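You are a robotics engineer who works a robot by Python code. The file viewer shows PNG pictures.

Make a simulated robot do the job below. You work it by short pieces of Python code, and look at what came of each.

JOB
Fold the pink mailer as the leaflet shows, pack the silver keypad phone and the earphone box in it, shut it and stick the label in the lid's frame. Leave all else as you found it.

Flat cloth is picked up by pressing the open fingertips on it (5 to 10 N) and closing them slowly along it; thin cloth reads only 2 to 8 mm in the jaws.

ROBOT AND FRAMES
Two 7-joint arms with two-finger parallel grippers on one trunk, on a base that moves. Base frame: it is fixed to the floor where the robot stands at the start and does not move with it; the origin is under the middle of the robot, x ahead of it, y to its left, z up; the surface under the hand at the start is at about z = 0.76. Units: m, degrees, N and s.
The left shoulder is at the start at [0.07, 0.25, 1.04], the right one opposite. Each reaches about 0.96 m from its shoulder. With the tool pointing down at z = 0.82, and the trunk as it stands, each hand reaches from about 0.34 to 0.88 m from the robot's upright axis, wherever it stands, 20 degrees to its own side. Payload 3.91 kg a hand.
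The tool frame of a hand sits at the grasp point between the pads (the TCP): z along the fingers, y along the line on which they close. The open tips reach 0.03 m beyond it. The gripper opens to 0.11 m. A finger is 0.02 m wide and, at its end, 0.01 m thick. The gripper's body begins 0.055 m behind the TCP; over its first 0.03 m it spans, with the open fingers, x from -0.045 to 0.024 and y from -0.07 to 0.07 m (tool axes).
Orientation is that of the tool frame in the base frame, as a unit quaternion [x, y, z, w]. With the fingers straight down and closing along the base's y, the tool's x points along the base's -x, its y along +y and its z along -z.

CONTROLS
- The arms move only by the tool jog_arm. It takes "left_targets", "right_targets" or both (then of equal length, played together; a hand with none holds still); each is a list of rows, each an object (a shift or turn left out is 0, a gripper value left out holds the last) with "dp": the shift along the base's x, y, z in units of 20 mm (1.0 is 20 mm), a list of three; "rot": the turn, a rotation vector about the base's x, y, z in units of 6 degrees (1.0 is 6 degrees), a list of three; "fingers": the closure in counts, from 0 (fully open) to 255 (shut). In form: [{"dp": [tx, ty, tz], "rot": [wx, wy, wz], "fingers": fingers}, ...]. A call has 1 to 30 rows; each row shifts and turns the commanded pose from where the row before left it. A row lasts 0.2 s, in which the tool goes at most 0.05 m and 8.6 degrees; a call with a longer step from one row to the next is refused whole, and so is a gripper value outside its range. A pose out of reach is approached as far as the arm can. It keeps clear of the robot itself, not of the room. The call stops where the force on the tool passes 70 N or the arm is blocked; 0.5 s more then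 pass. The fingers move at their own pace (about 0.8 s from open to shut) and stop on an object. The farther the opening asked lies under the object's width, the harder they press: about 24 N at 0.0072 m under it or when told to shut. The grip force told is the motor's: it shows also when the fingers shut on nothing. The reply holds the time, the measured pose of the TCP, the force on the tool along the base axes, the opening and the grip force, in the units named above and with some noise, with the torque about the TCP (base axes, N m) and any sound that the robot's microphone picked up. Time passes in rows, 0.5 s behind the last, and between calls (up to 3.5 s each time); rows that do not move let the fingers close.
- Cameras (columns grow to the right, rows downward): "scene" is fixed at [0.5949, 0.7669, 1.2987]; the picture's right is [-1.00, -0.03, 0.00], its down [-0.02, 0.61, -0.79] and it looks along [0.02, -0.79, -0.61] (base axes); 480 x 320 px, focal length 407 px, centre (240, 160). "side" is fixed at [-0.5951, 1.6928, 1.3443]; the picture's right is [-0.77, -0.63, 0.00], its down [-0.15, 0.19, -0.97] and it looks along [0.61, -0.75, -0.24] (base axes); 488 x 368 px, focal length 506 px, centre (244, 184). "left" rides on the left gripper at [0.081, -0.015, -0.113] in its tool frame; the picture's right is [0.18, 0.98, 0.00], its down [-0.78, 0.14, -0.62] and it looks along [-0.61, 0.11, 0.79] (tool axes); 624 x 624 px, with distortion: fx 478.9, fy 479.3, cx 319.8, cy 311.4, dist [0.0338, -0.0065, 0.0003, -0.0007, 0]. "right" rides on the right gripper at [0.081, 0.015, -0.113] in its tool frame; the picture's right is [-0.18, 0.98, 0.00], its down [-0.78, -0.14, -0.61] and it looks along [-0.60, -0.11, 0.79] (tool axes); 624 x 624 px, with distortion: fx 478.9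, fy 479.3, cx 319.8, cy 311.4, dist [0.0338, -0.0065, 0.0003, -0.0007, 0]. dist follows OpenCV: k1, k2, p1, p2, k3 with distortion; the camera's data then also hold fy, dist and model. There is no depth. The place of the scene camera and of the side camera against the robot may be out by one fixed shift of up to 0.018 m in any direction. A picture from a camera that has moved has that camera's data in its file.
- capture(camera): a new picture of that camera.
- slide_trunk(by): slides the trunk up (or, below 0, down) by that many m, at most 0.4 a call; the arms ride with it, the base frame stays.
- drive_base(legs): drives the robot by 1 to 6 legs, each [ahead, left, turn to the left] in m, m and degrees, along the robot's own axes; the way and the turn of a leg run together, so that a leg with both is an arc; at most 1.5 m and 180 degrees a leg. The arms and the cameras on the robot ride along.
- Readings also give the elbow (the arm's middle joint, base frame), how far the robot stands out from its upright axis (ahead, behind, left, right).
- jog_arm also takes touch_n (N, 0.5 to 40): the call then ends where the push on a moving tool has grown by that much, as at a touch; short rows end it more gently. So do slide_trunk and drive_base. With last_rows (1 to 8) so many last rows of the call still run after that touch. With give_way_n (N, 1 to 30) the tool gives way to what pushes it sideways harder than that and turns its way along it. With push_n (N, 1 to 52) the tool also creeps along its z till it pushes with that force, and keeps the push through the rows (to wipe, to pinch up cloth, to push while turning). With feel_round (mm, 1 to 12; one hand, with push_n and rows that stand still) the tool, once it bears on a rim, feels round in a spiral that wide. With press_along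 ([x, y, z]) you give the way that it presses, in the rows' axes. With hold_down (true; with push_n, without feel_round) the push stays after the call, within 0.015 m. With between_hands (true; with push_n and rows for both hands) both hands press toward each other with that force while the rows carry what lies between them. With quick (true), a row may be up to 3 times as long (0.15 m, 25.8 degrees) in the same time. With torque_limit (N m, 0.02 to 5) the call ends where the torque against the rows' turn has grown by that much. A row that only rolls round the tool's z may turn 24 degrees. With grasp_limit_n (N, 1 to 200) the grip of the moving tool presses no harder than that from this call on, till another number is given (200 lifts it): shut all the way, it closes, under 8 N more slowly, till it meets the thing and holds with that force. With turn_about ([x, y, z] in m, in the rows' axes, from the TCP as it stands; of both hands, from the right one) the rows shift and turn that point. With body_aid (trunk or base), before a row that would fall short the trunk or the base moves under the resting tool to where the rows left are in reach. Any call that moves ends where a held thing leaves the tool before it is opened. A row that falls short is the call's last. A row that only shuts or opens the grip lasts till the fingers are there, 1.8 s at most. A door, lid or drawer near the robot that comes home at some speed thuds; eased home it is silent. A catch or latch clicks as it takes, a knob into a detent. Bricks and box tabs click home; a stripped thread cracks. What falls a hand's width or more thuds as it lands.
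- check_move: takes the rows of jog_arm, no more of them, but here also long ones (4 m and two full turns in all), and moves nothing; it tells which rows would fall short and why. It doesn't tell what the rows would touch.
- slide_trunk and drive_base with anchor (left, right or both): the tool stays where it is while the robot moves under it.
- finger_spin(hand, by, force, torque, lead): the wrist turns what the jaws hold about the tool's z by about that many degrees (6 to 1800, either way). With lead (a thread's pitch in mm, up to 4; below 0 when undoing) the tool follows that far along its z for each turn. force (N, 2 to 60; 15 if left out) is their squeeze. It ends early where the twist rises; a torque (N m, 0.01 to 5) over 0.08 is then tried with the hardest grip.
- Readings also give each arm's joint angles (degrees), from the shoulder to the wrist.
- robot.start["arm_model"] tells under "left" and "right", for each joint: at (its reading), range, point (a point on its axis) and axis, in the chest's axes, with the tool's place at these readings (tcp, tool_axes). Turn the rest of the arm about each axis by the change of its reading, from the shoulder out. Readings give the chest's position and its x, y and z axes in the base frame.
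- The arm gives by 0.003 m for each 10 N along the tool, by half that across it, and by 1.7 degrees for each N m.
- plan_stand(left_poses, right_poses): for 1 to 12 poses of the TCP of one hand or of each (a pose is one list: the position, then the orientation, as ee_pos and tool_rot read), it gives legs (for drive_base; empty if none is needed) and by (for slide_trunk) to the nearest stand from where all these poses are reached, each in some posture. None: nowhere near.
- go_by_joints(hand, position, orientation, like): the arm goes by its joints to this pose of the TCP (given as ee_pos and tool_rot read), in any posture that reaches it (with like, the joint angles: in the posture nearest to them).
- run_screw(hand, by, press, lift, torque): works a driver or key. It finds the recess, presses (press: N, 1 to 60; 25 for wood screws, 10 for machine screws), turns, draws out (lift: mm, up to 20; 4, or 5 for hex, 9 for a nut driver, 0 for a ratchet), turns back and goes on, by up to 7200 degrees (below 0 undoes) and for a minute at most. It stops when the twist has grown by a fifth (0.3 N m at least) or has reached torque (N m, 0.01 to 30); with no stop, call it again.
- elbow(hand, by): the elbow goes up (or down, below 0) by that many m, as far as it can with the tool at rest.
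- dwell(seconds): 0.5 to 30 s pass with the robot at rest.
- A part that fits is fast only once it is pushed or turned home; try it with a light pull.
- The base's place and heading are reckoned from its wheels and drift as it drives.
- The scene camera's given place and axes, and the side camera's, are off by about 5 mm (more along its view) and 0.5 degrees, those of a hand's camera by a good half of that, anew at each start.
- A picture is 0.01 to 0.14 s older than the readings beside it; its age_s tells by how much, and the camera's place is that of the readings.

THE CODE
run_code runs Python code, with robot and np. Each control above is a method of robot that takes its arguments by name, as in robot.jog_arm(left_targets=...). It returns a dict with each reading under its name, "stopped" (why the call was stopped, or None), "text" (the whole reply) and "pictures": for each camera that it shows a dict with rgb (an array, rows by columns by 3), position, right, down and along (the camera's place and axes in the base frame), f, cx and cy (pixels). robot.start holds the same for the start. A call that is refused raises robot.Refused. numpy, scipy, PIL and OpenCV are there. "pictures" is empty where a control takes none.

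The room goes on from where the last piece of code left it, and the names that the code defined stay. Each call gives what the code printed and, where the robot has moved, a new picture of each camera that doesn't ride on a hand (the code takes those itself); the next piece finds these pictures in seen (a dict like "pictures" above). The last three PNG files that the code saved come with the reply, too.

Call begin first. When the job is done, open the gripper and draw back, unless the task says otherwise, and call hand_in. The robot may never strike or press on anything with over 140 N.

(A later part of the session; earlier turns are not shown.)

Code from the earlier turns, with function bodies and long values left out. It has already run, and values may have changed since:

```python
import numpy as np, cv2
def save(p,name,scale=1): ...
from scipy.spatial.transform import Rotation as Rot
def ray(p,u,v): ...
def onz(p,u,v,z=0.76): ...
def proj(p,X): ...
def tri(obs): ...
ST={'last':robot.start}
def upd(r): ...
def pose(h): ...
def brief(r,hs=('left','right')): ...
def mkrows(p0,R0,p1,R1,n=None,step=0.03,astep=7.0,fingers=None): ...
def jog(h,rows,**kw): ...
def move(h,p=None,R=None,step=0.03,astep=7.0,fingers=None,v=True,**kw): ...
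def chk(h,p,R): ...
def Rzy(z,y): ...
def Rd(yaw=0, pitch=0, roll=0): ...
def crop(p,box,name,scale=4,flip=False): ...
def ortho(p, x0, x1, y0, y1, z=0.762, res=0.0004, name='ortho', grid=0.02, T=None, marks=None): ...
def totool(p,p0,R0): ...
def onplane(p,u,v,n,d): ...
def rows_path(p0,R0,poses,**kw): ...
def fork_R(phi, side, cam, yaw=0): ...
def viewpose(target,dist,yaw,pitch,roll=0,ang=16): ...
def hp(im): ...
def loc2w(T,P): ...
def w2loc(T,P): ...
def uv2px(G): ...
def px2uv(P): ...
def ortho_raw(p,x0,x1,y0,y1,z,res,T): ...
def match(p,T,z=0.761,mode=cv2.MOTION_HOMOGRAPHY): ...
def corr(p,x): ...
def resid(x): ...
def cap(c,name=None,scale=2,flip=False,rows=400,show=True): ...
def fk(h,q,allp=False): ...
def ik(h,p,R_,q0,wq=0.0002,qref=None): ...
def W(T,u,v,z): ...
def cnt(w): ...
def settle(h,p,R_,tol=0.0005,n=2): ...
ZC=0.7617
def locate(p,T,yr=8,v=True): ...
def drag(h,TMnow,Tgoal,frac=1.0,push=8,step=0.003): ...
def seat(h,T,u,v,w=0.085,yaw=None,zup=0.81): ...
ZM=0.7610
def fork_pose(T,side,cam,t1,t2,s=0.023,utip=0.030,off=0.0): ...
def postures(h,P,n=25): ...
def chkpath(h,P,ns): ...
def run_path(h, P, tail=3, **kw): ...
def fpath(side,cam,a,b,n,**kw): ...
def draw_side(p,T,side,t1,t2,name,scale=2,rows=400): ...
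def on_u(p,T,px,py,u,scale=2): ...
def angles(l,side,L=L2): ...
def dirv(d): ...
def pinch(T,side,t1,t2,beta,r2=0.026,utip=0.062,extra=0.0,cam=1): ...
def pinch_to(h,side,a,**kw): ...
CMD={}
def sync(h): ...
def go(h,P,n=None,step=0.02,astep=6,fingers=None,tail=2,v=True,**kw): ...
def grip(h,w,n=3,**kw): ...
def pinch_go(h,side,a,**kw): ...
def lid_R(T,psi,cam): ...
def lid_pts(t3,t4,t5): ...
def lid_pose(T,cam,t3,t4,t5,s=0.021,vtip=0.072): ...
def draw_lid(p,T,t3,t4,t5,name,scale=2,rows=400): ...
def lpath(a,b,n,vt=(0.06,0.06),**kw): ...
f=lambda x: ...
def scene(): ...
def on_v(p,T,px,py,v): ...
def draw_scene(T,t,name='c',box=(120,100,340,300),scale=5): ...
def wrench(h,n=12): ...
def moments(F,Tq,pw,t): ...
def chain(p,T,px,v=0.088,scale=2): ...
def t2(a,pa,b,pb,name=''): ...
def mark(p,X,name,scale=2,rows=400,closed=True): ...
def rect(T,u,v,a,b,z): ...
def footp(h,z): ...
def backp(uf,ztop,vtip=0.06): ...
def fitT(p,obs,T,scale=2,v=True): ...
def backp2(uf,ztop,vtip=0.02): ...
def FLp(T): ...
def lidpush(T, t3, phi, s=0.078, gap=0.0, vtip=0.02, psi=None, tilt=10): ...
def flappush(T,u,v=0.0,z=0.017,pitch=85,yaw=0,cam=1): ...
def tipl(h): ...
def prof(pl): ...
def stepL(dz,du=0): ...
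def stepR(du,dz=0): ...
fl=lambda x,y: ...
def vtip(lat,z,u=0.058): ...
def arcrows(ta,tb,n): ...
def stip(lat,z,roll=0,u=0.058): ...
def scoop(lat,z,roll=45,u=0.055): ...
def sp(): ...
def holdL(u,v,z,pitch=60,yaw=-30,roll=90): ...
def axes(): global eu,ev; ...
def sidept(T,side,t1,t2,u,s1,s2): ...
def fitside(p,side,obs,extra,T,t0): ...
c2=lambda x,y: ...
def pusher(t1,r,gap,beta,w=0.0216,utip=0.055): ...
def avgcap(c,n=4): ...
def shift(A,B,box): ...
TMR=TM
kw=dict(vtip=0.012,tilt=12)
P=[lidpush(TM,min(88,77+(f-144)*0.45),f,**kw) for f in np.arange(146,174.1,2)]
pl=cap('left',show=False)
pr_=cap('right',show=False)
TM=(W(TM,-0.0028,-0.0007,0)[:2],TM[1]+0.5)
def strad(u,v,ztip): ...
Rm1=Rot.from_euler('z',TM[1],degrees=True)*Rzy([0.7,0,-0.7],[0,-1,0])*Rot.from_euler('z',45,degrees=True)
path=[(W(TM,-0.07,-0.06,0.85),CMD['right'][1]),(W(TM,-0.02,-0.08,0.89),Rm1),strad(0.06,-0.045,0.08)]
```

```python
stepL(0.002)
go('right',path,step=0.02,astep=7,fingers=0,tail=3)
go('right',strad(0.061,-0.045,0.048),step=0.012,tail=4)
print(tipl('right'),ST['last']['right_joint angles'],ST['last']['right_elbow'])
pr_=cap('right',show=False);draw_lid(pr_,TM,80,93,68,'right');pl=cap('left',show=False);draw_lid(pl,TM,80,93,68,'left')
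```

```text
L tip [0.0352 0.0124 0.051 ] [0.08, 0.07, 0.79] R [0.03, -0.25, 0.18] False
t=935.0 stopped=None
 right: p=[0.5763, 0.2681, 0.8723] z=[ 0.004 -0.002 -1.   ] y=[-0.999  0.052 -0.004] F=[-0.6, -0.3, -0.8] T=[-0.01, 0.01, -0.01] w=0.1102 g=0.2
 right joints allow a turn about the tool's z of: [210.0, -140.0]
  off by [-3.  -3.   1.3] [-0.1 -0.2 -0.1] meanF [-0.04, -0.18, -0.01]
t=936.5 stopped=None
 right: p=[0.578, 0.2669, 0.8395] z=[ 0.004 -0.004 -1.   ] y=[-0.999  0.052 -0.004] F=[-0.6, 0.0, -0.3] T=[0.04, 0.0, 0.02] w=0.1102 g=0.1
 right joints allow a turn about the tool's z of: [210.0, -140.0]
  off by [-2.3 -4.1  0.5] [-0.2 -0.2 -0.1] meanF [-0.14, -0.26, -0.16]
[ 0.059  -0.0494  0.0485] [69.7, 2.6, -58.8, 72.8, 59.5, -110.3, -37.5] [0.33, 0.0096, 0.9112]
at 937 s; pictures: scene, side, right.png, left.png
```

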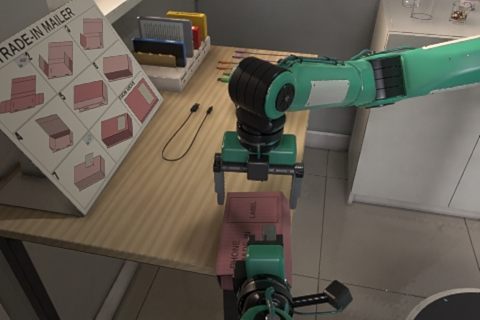

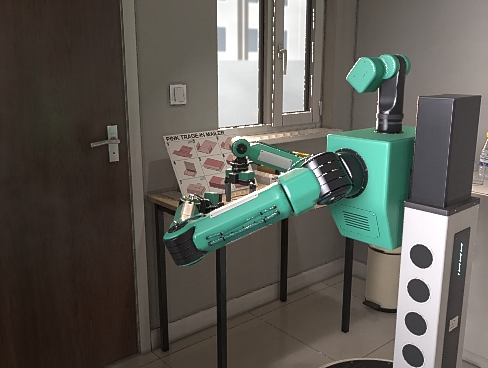

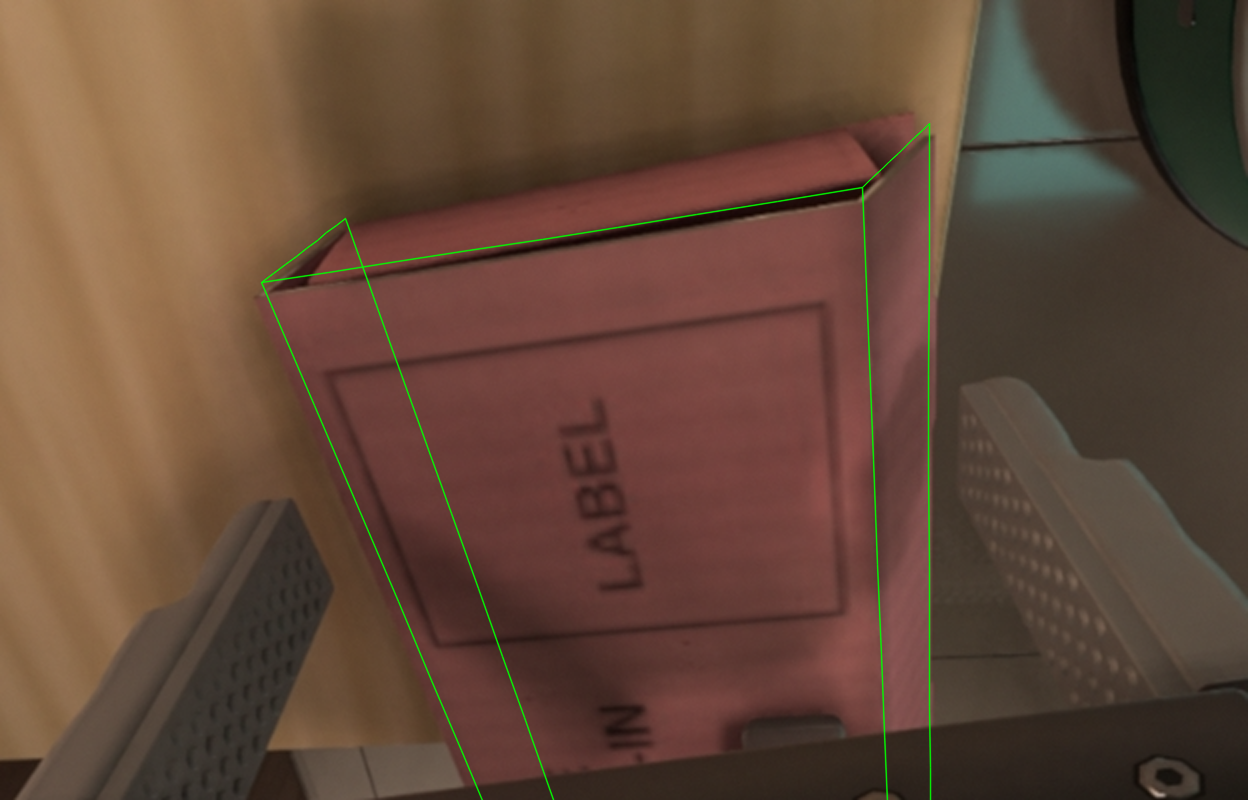

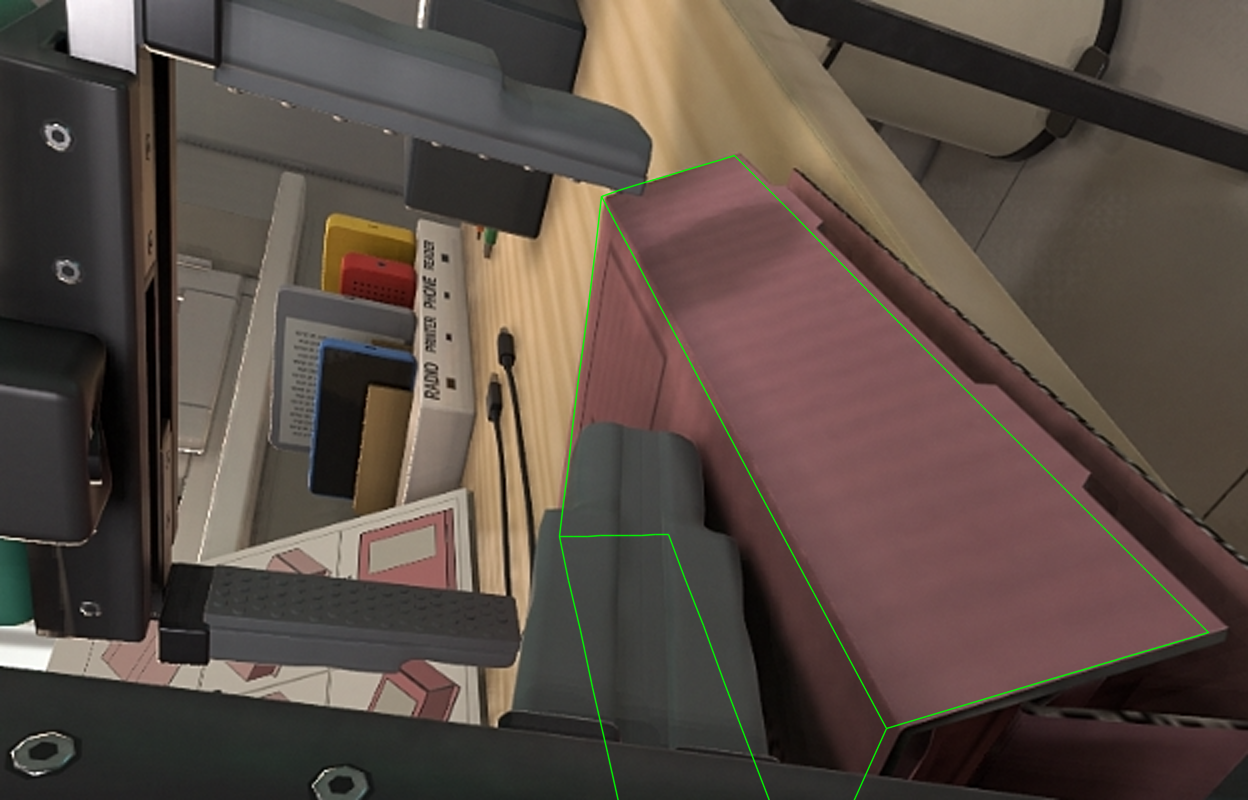

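```python
go('right',strad(0.0645,-0.043,0.040),n=3,tail=4,v=False);print(tipl('right'))
r=go('right',strad(0.064,-0.043,0.027),step=0.003,tail=3,touch_n=5);print(tipl('right'),r['left_mean force'] if 'left_mean force' in r else None)
pr_=cap('right');pl=cap('left')
```

```text
[ 0.0629 -0.0467  0.0409]
t=939.8 stopped=None
 right: p=[0.5809, 0.2709, 0.8175] z=[ 0.004 -0.004 -1.   ] y=[-0.999  0.052 -0.004] F=[0.0, -1.2, -0.3] T=[0.04, -0.02, 0.01] w=0.1102 g=0.1
 right joints allow a turn about the tool's z of: [210.0, -140.0]
  off by [-2.5 -2.  -0.5] [-0.2 -0.2 -0.1] meanF [-0.24, 0.08, 0.12]
[ 0.0617 -0.0452  0.0265] [-0.03, -0.1, 0.37]
at 940 s; pictures: scene, side, right.png, left.png
```

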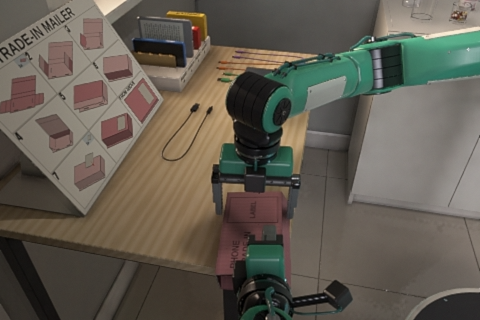

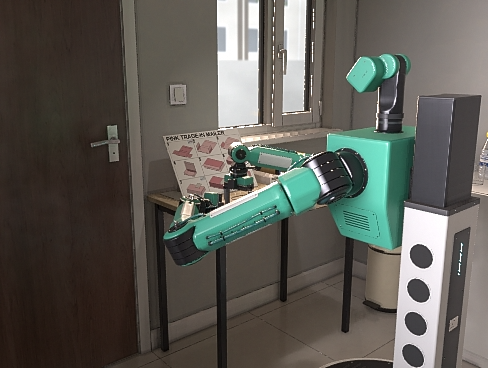

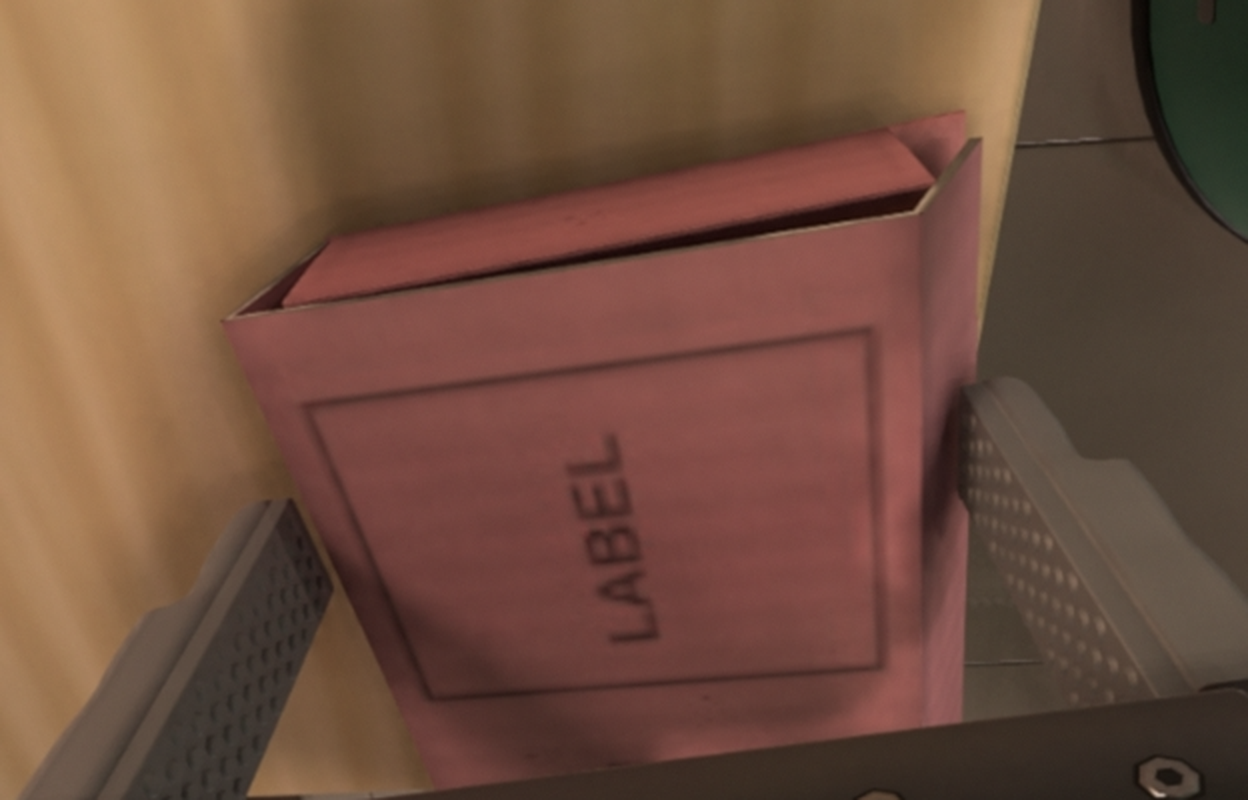

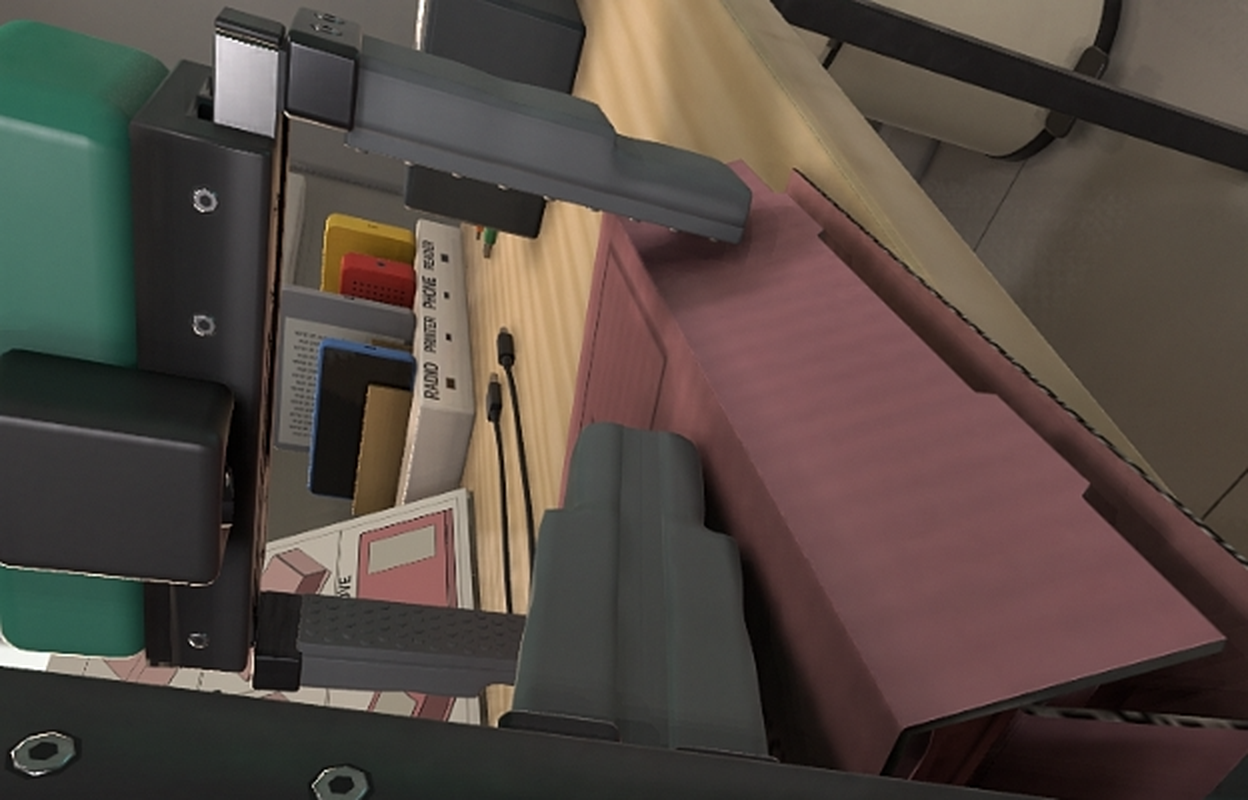

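```python
r=go('right',[strad(0.0625,-0.043,0.022),strad(0.062,-0.043,0.009)],step=0.002,tail=4,touch_n=6);print(tipl('right'),r['left_mean force'] if 'left_mean force' in r else None)
pr_=cap('right');pl=cap('left')
```

```text
t=942.8 stopped=None
 right: p=[0.5772, 0.2711, 0.7998] z=[ 0.004 -0.004 -1.   ] y=[-0.999  0.052 -0.004] F=[-0.6, -0.2, 1.1] T=[0.01, -0.02, -0.01] w=0.1102 g=0.0
 right joints allow a turn about the tool's z of: [210.0, -140.0]
  off by [-4.2 -1.9 -0.2] [-0.2 -0.2 -0.1] meanF [-0.2, 0.02, 0.06]
[ 0.058  -0.0452  0.0088] [0.04, 0.0, 0.68]
at 943 s; pictures: scene, side, right.png, left.png
```

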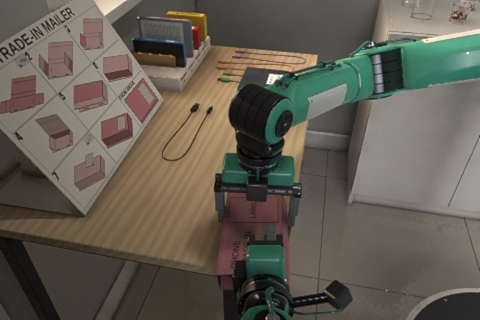

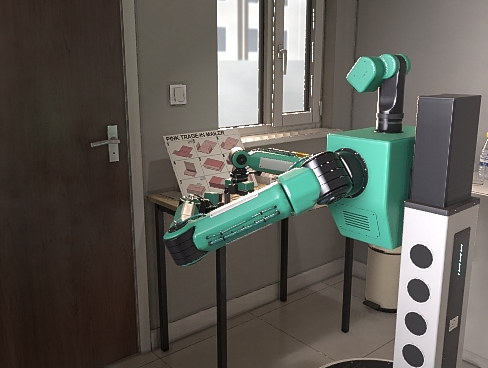

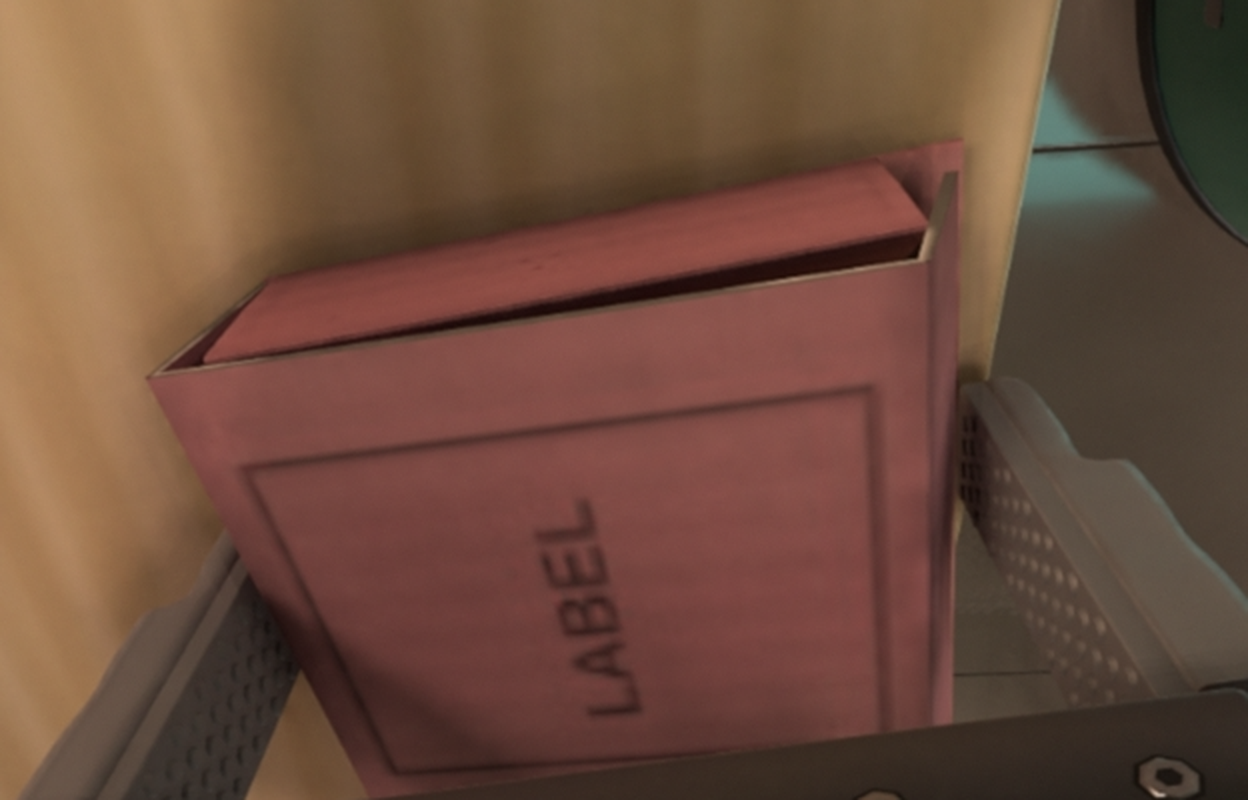

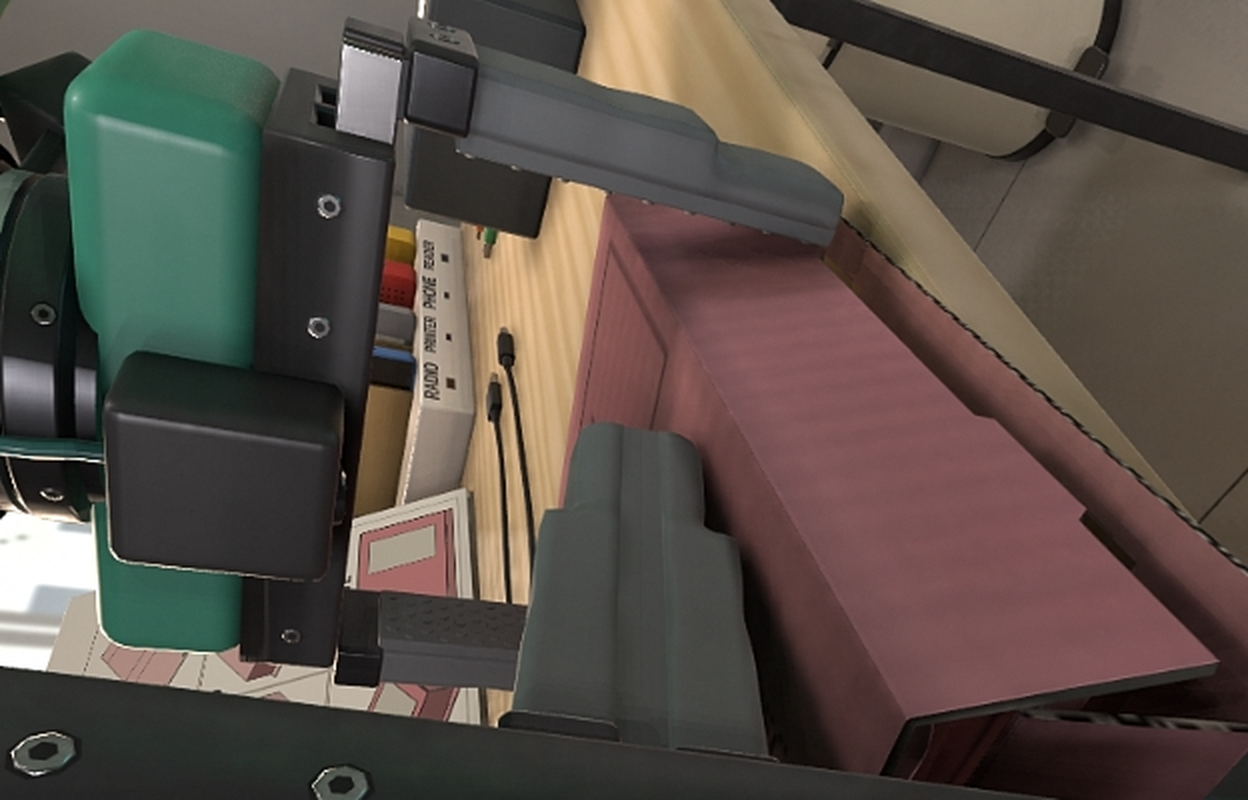

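```python
r=jog('right',[{'fingers':cnt(0.106)}]+[{}]*4,grasp_limit_n=6);brief(r)
r=jog('right',[{'fingers':cnt(0.1025)}]+[{}]*4);brief(r)
pr_=cap('right');pl=cap('left')
```

```text
t=944.2 stopped=None
 left: p=[0.5596, 0.3589, 0.8178] z=[-0.074 -0.978 -0.195] y=[-0.092  0.201 -0.975] F=[-1.0, -0.6, 0.7] T=[-0.03, 0.01, -0.01] w=0.0001 g=18.6
 right: p=[0.5775, 0.271, 0.7997] z=[-0.    -0.008 -1.   ] y=[-0.999  0.051 -0.   ] F=[-1.8, 0.0, 0.6] T=[0.03, 0.0, 0.0] w=0.1089 g=0.1
 right joints allow a turn about the tool's z of: [210.0, -140.0]
t=946.0 stopped=None
 left: p=[0.5597, 0.3588, 0.8177] z=[-0.073 -0.978 -0.195] y=[-0.091  0.201 -0.975] F=[0.2, -1.2, 0.2] T=[0.03, 0.01, -0.02] w=0.0001 g=19.0
 right: p=[0.5774, 0.2711, 0.7994] z=[ 0.003 -0.009 -1.   ] y=[-0.999  0.054 -0.003] F=[0.0, 0.9, -0.3] T=[-0.02, 0.03, 0.01] w=0.1027 g=1.1
 right joints allow a turn about the tool's z of: [210.0, -140.0]
at 946 s; pictures: scene, side, right.png, left.png
```

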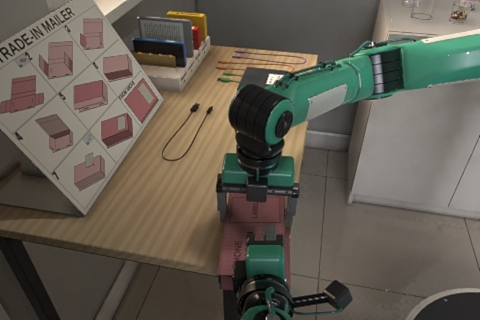

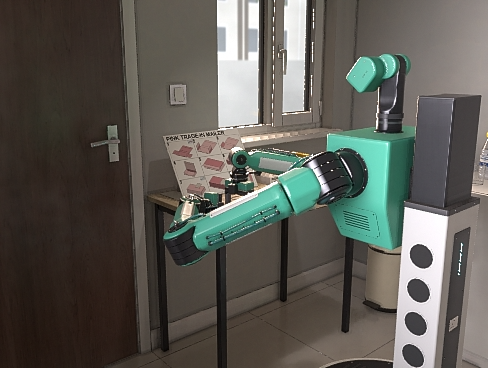

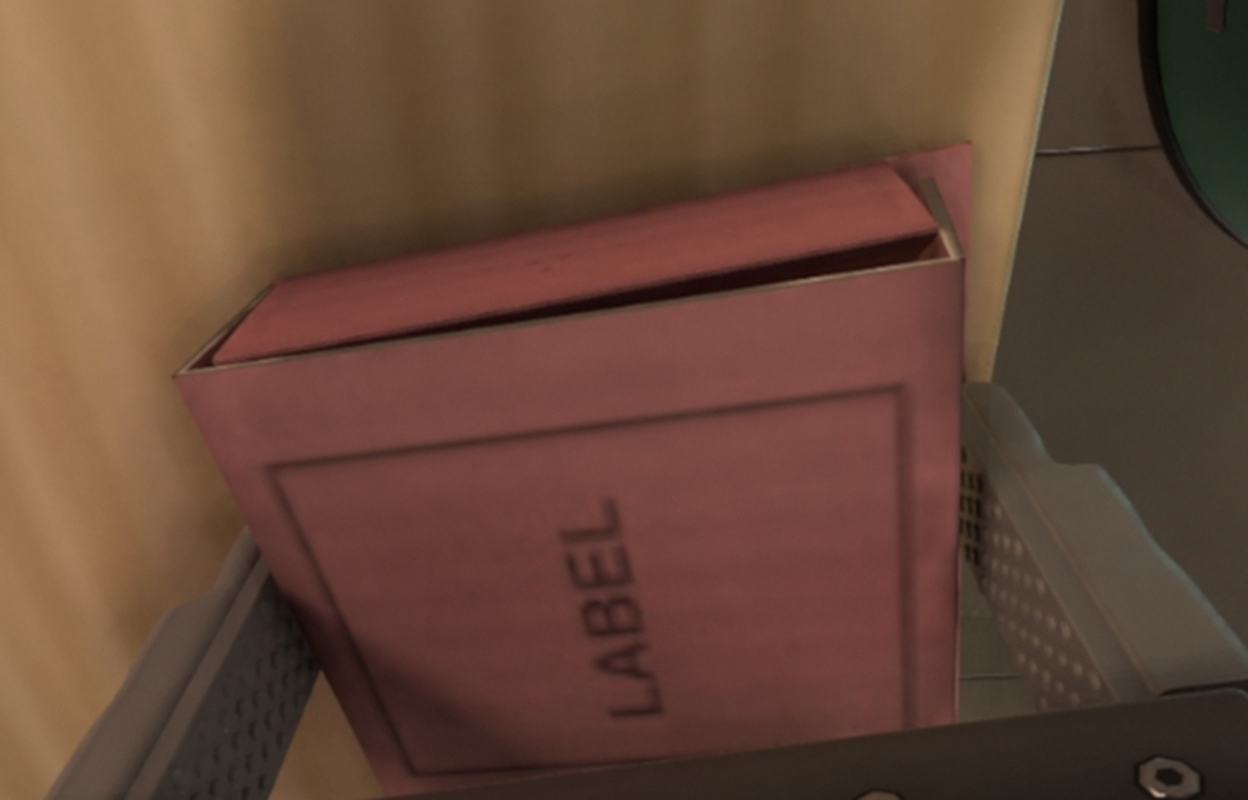

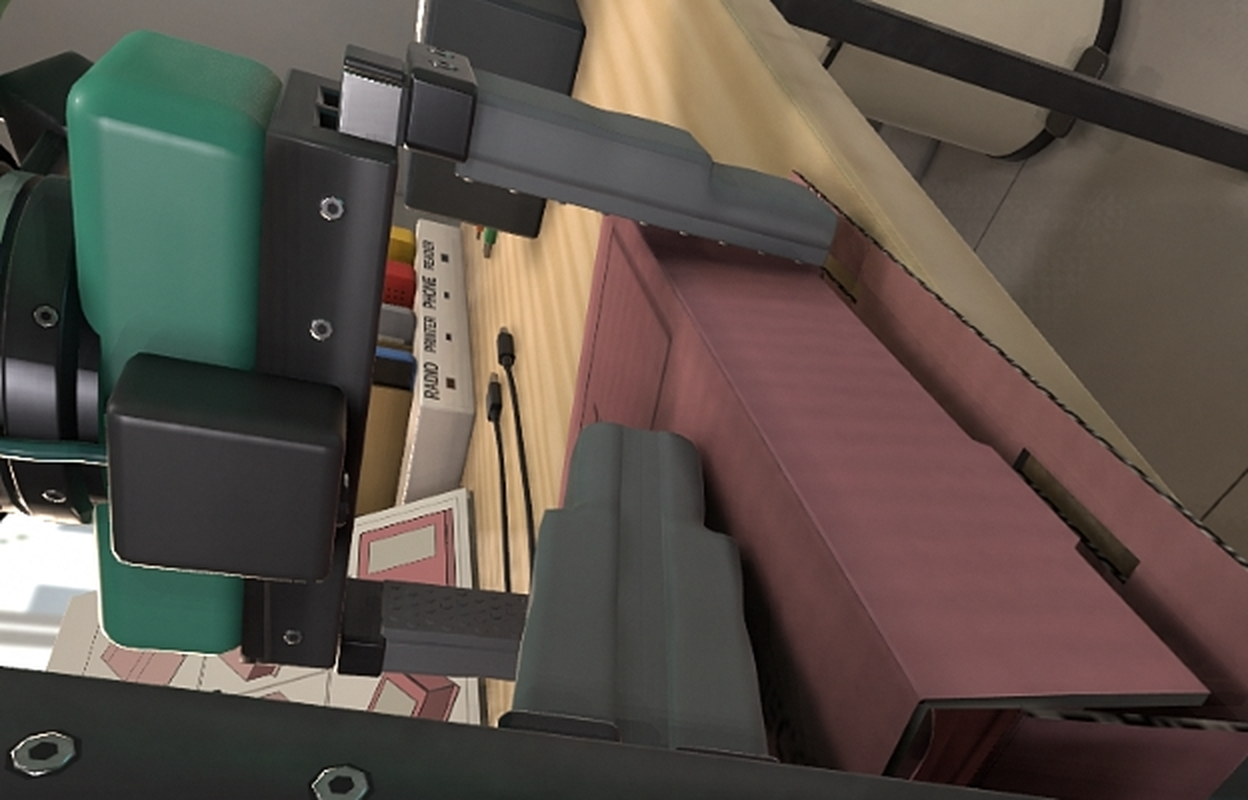

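```python
r=jog('right',[{'fingers':cnt(0.099)}]+[{}]*6);brief(r)
pr_=cap('right');pl=cap('left')
print(tipl('right'),tipl('left'))
```

```text
t=948.0 stopped=None
 left: p=[0.5597, 0.3588, 0.8176] z=[-0.073 -0.978 -0.195] y=[-0.091  0.201 -0.975] F=[-0.4, 0.0, -0.2] T=[0.0, 0.0, -0.01] w=0.0001 g=18.4
 right: p=[0.5773, 0.2712, 0.7998] z=[-0.    -0.006 -1.   ] y=[-0.998  0.057 -0.   ] F=[-0.3, 0.7, -0.6] T=[0.03, -0.03, -0.04] w=0.099 g=1.7
 right joints allow a turn about the tool's z of: [210.0, -140.0]
[ 0.058  -0.0452  0.0088] [0.0352 0.0122 0.0508]
at 948 s; pictures: scene, side, right.png, left.png
```

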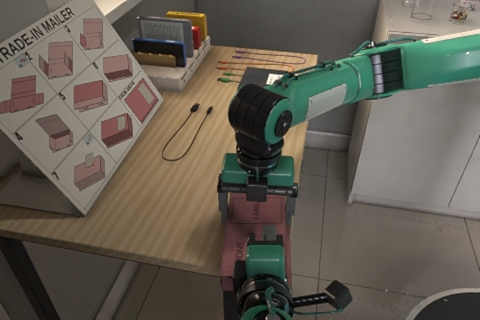

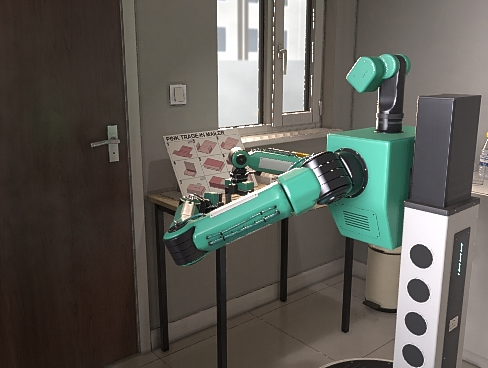

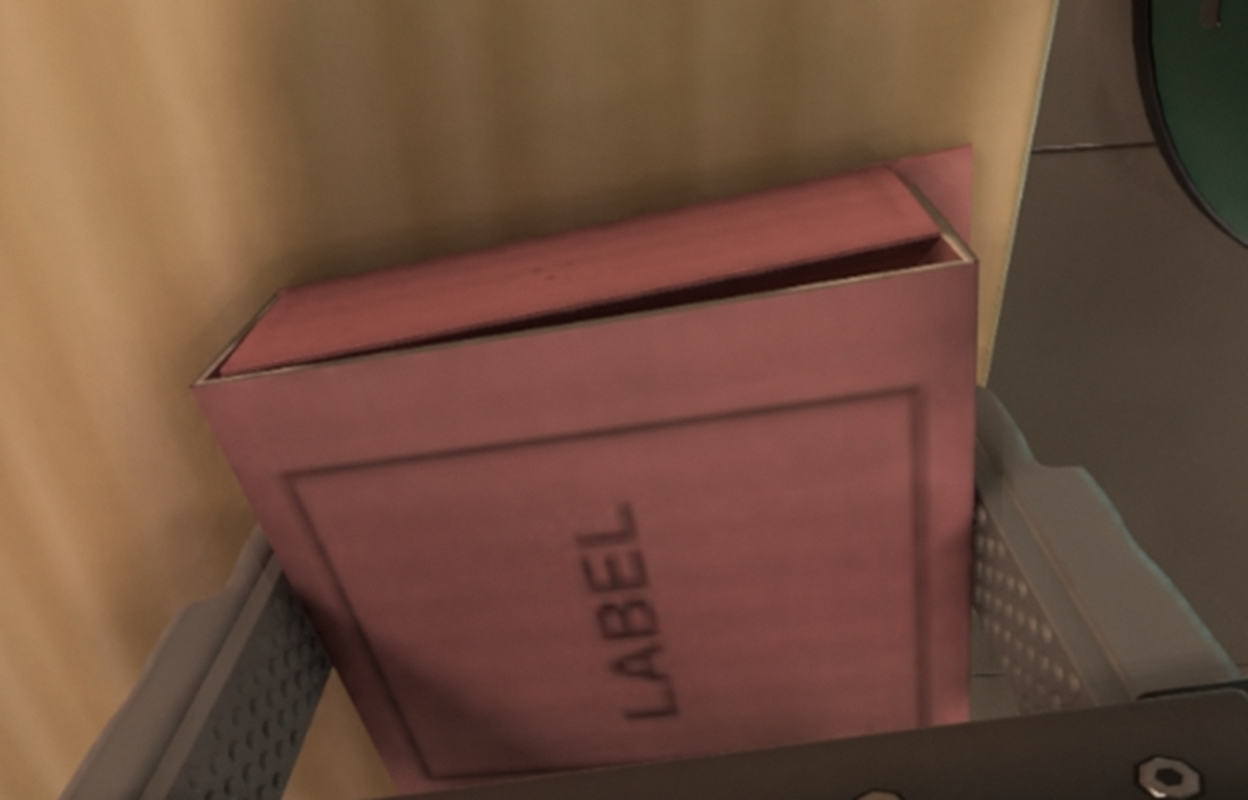

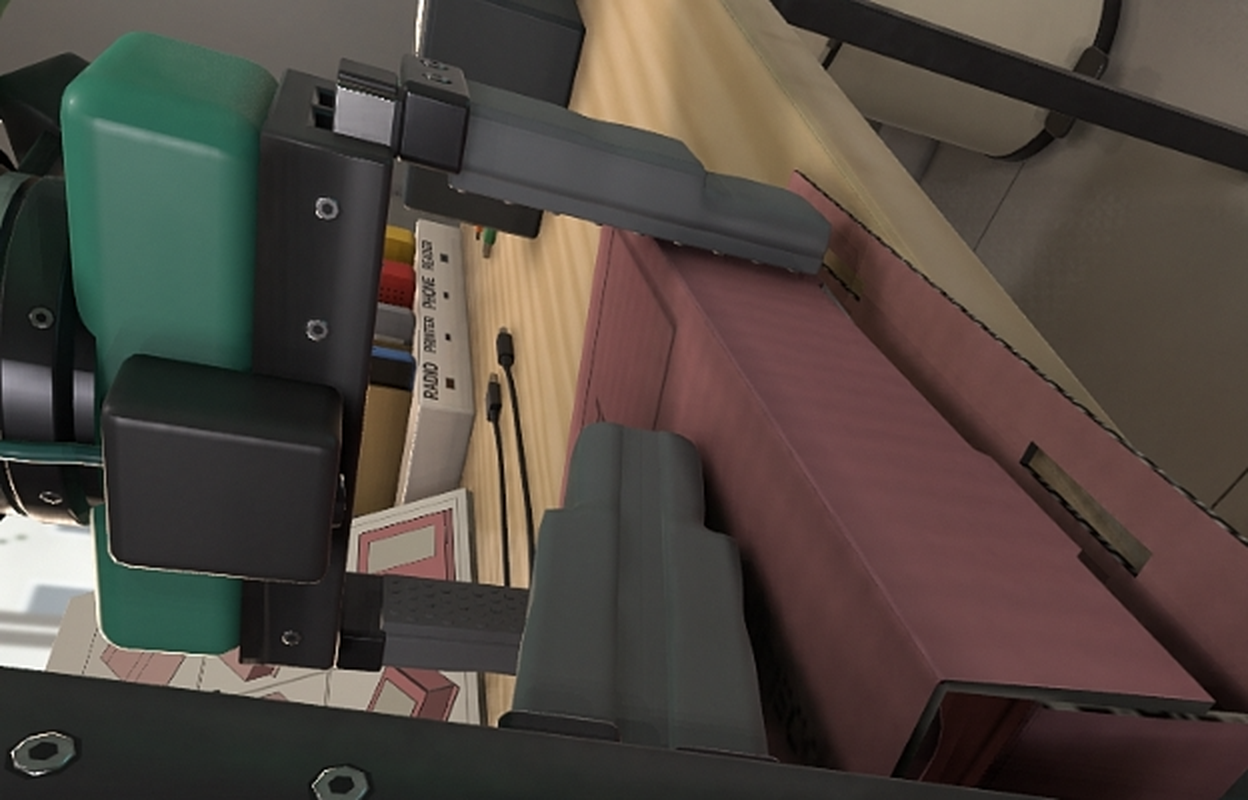

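```python
for n,px in [('slot near front',(1153,552)),('slot near rear',(1135,577)),('slot far front',(1033,442)),('slot far rear',(1019,463))]:
    print(n,w2loc(TM,onz(pl,px[0]/2-.25,px[1]/2-.25,ZC)))
for n,px,v in [('tab near',(1085,551),0.0595),('tab root',(1078,555),0.0615),('flap end',(1213,702),0.0882),('ridge',(940,682),0.0882),('wall top',(1038,706),0.0875),('wall low',(1246,717),0.088)]:
    print(n,on_v(pl,TM,px[0]/2-.25,px[1]/2-.25,v))
crop(pl,(480,200,624,390),'c',5)
```

```text
slot near front [[0.0053 0.0636 0.7617]]
slot near rear [[0.0092 0.0637 0.7617]]
slot far front [[0.0059 0.0341 0.7617]]
slot far rear [[0.0097 0.0338 0.7617]]
tab near [0.0089 0.0061]
tab root [0.0085 0.0088]
flap end [0.0087 0.0089]
ridge [0.0094 0.0425]
wall top [0.0119 0.0289]
wall low [0.0105 0.0025]
at 948 s; pictures: c.png
```

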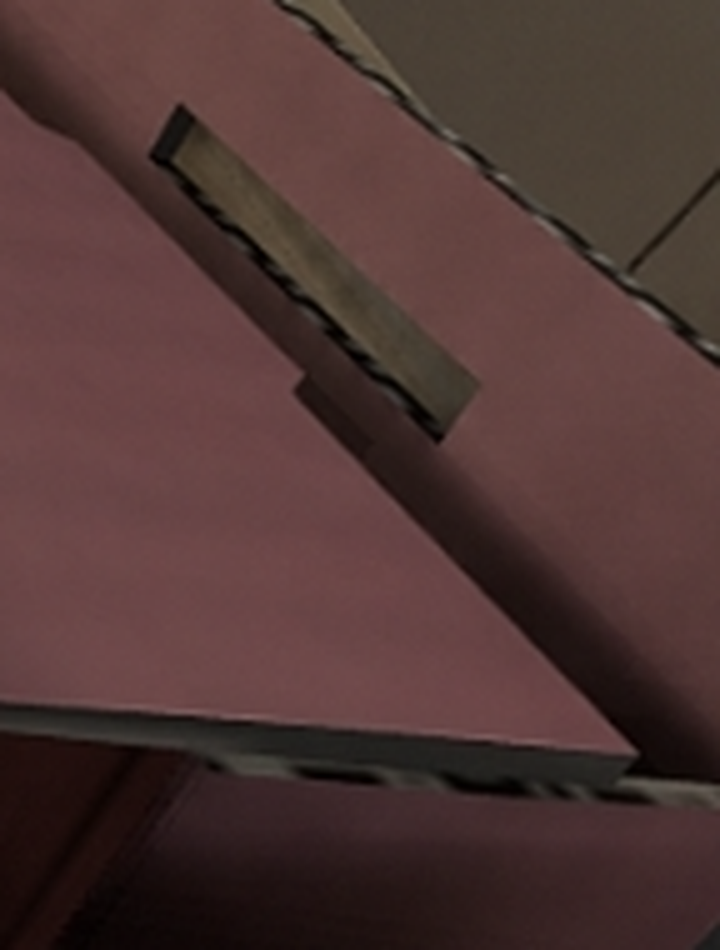

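```python
r=upd(robot.dwell(seconds=30))
r=jog('right',[{'fingers':cnt(0.1012)}]+[{}]*7);brief(r,['right'])
stepL(-0.0035)
pl=cap('left',show=False);crop(pl,(400,150,624,390),'c',4);pr_=cap('right')
```

```text
t=980.1 stopped=None
 right: p=[0.5787, 0.2708, 0.8] z=[-0.003 -0.006 -1.   ] y=[-0.999  0.054  0.003] F=[-0.2, 0.5, 0.8] T=[0.02, 0.03, 0.0] w=0.1003 g=1.2
 right joints allow a turn about the tool's z of: [210.0, -140.0]
L tip [0.0345 0.0105 0.0483] [0.67, 0.4, 1.0] R [-0.52, 0.2, -0.17] False
at 981 s; pictures: scene, side, c.png, right.png
```

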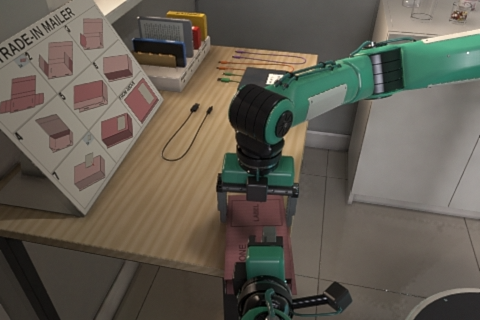

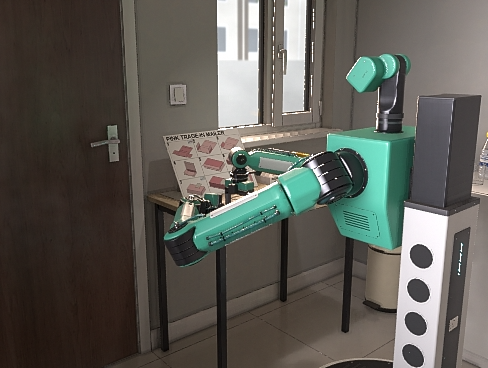

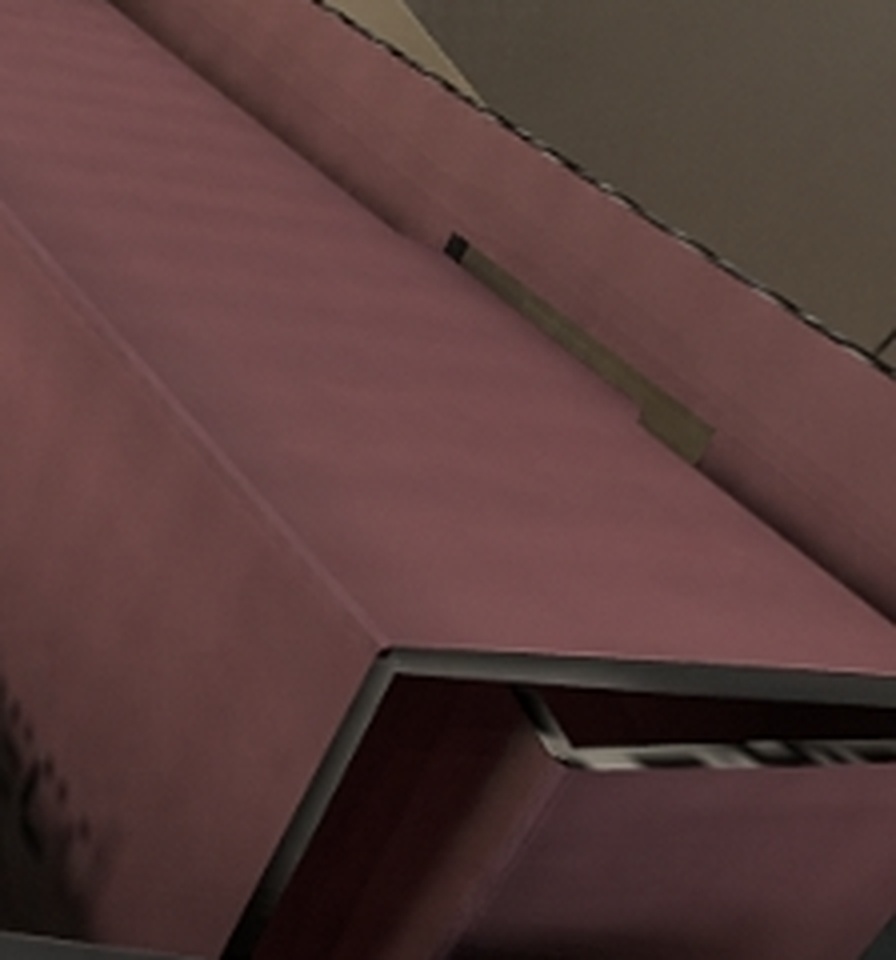

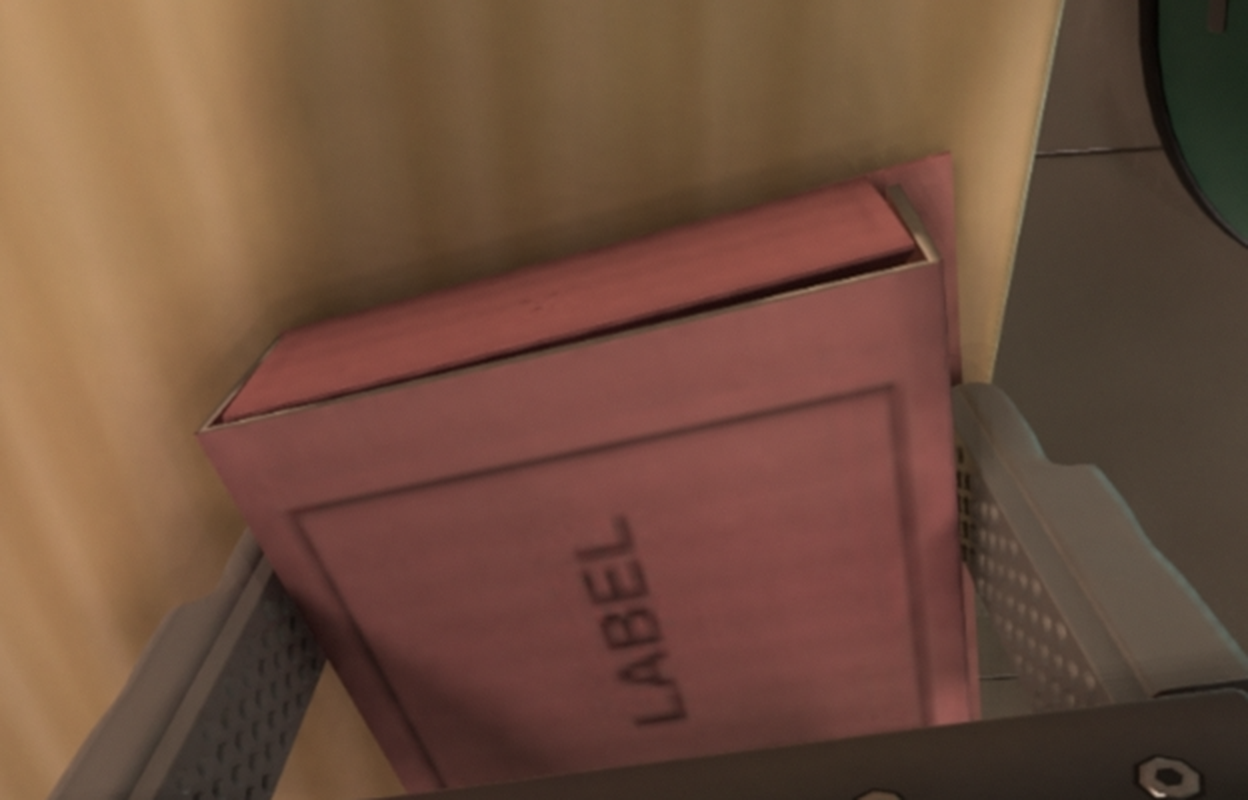

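```python
pl=cap('left');p=scene();crop(p,(190,150,330,310),'c',6)
A=avgcap('right',3)
for k in range(3):
    r=upd(robot.dwell(seconds=3));B=avgcap('right',3)
    print(r['t'],'front corner',shift(A,B,(440,60,490,140)),'rear corner',shift(A,B,(90,180,160,270)),'table edge',shift(A,B,(500,20,560,100)),r['right_mean force'],r['left_mean force'],r['right_width'],r['right_gripper_force'])
```

```text
984.4 front corner [-0.02 -0.04] rear corner [-0.14  0.11] table edge [-0.72  0.04] [-0.02, 0.35, 0.26] [0.52, 0.25, 0.62] 0.1016 0.7
987.4 front corner [ 0.02 -0.03] rear corner [-0.17  0.11] table edge [-0.23  0.15] [0.18, 0.26, 0.14] [0.2, 0.3, 0.6] 0.1016 1.1
990.4 front corner [ 0. -0.] rear corner [-0.17  0.11] table edge [ 0.42 -1.75] [0.05, 0.2, 0.21] [0.27, 0.02, 0.42] 0.1016 0.9
at 990 s; pictures: scene, side, left.png, c.png
```

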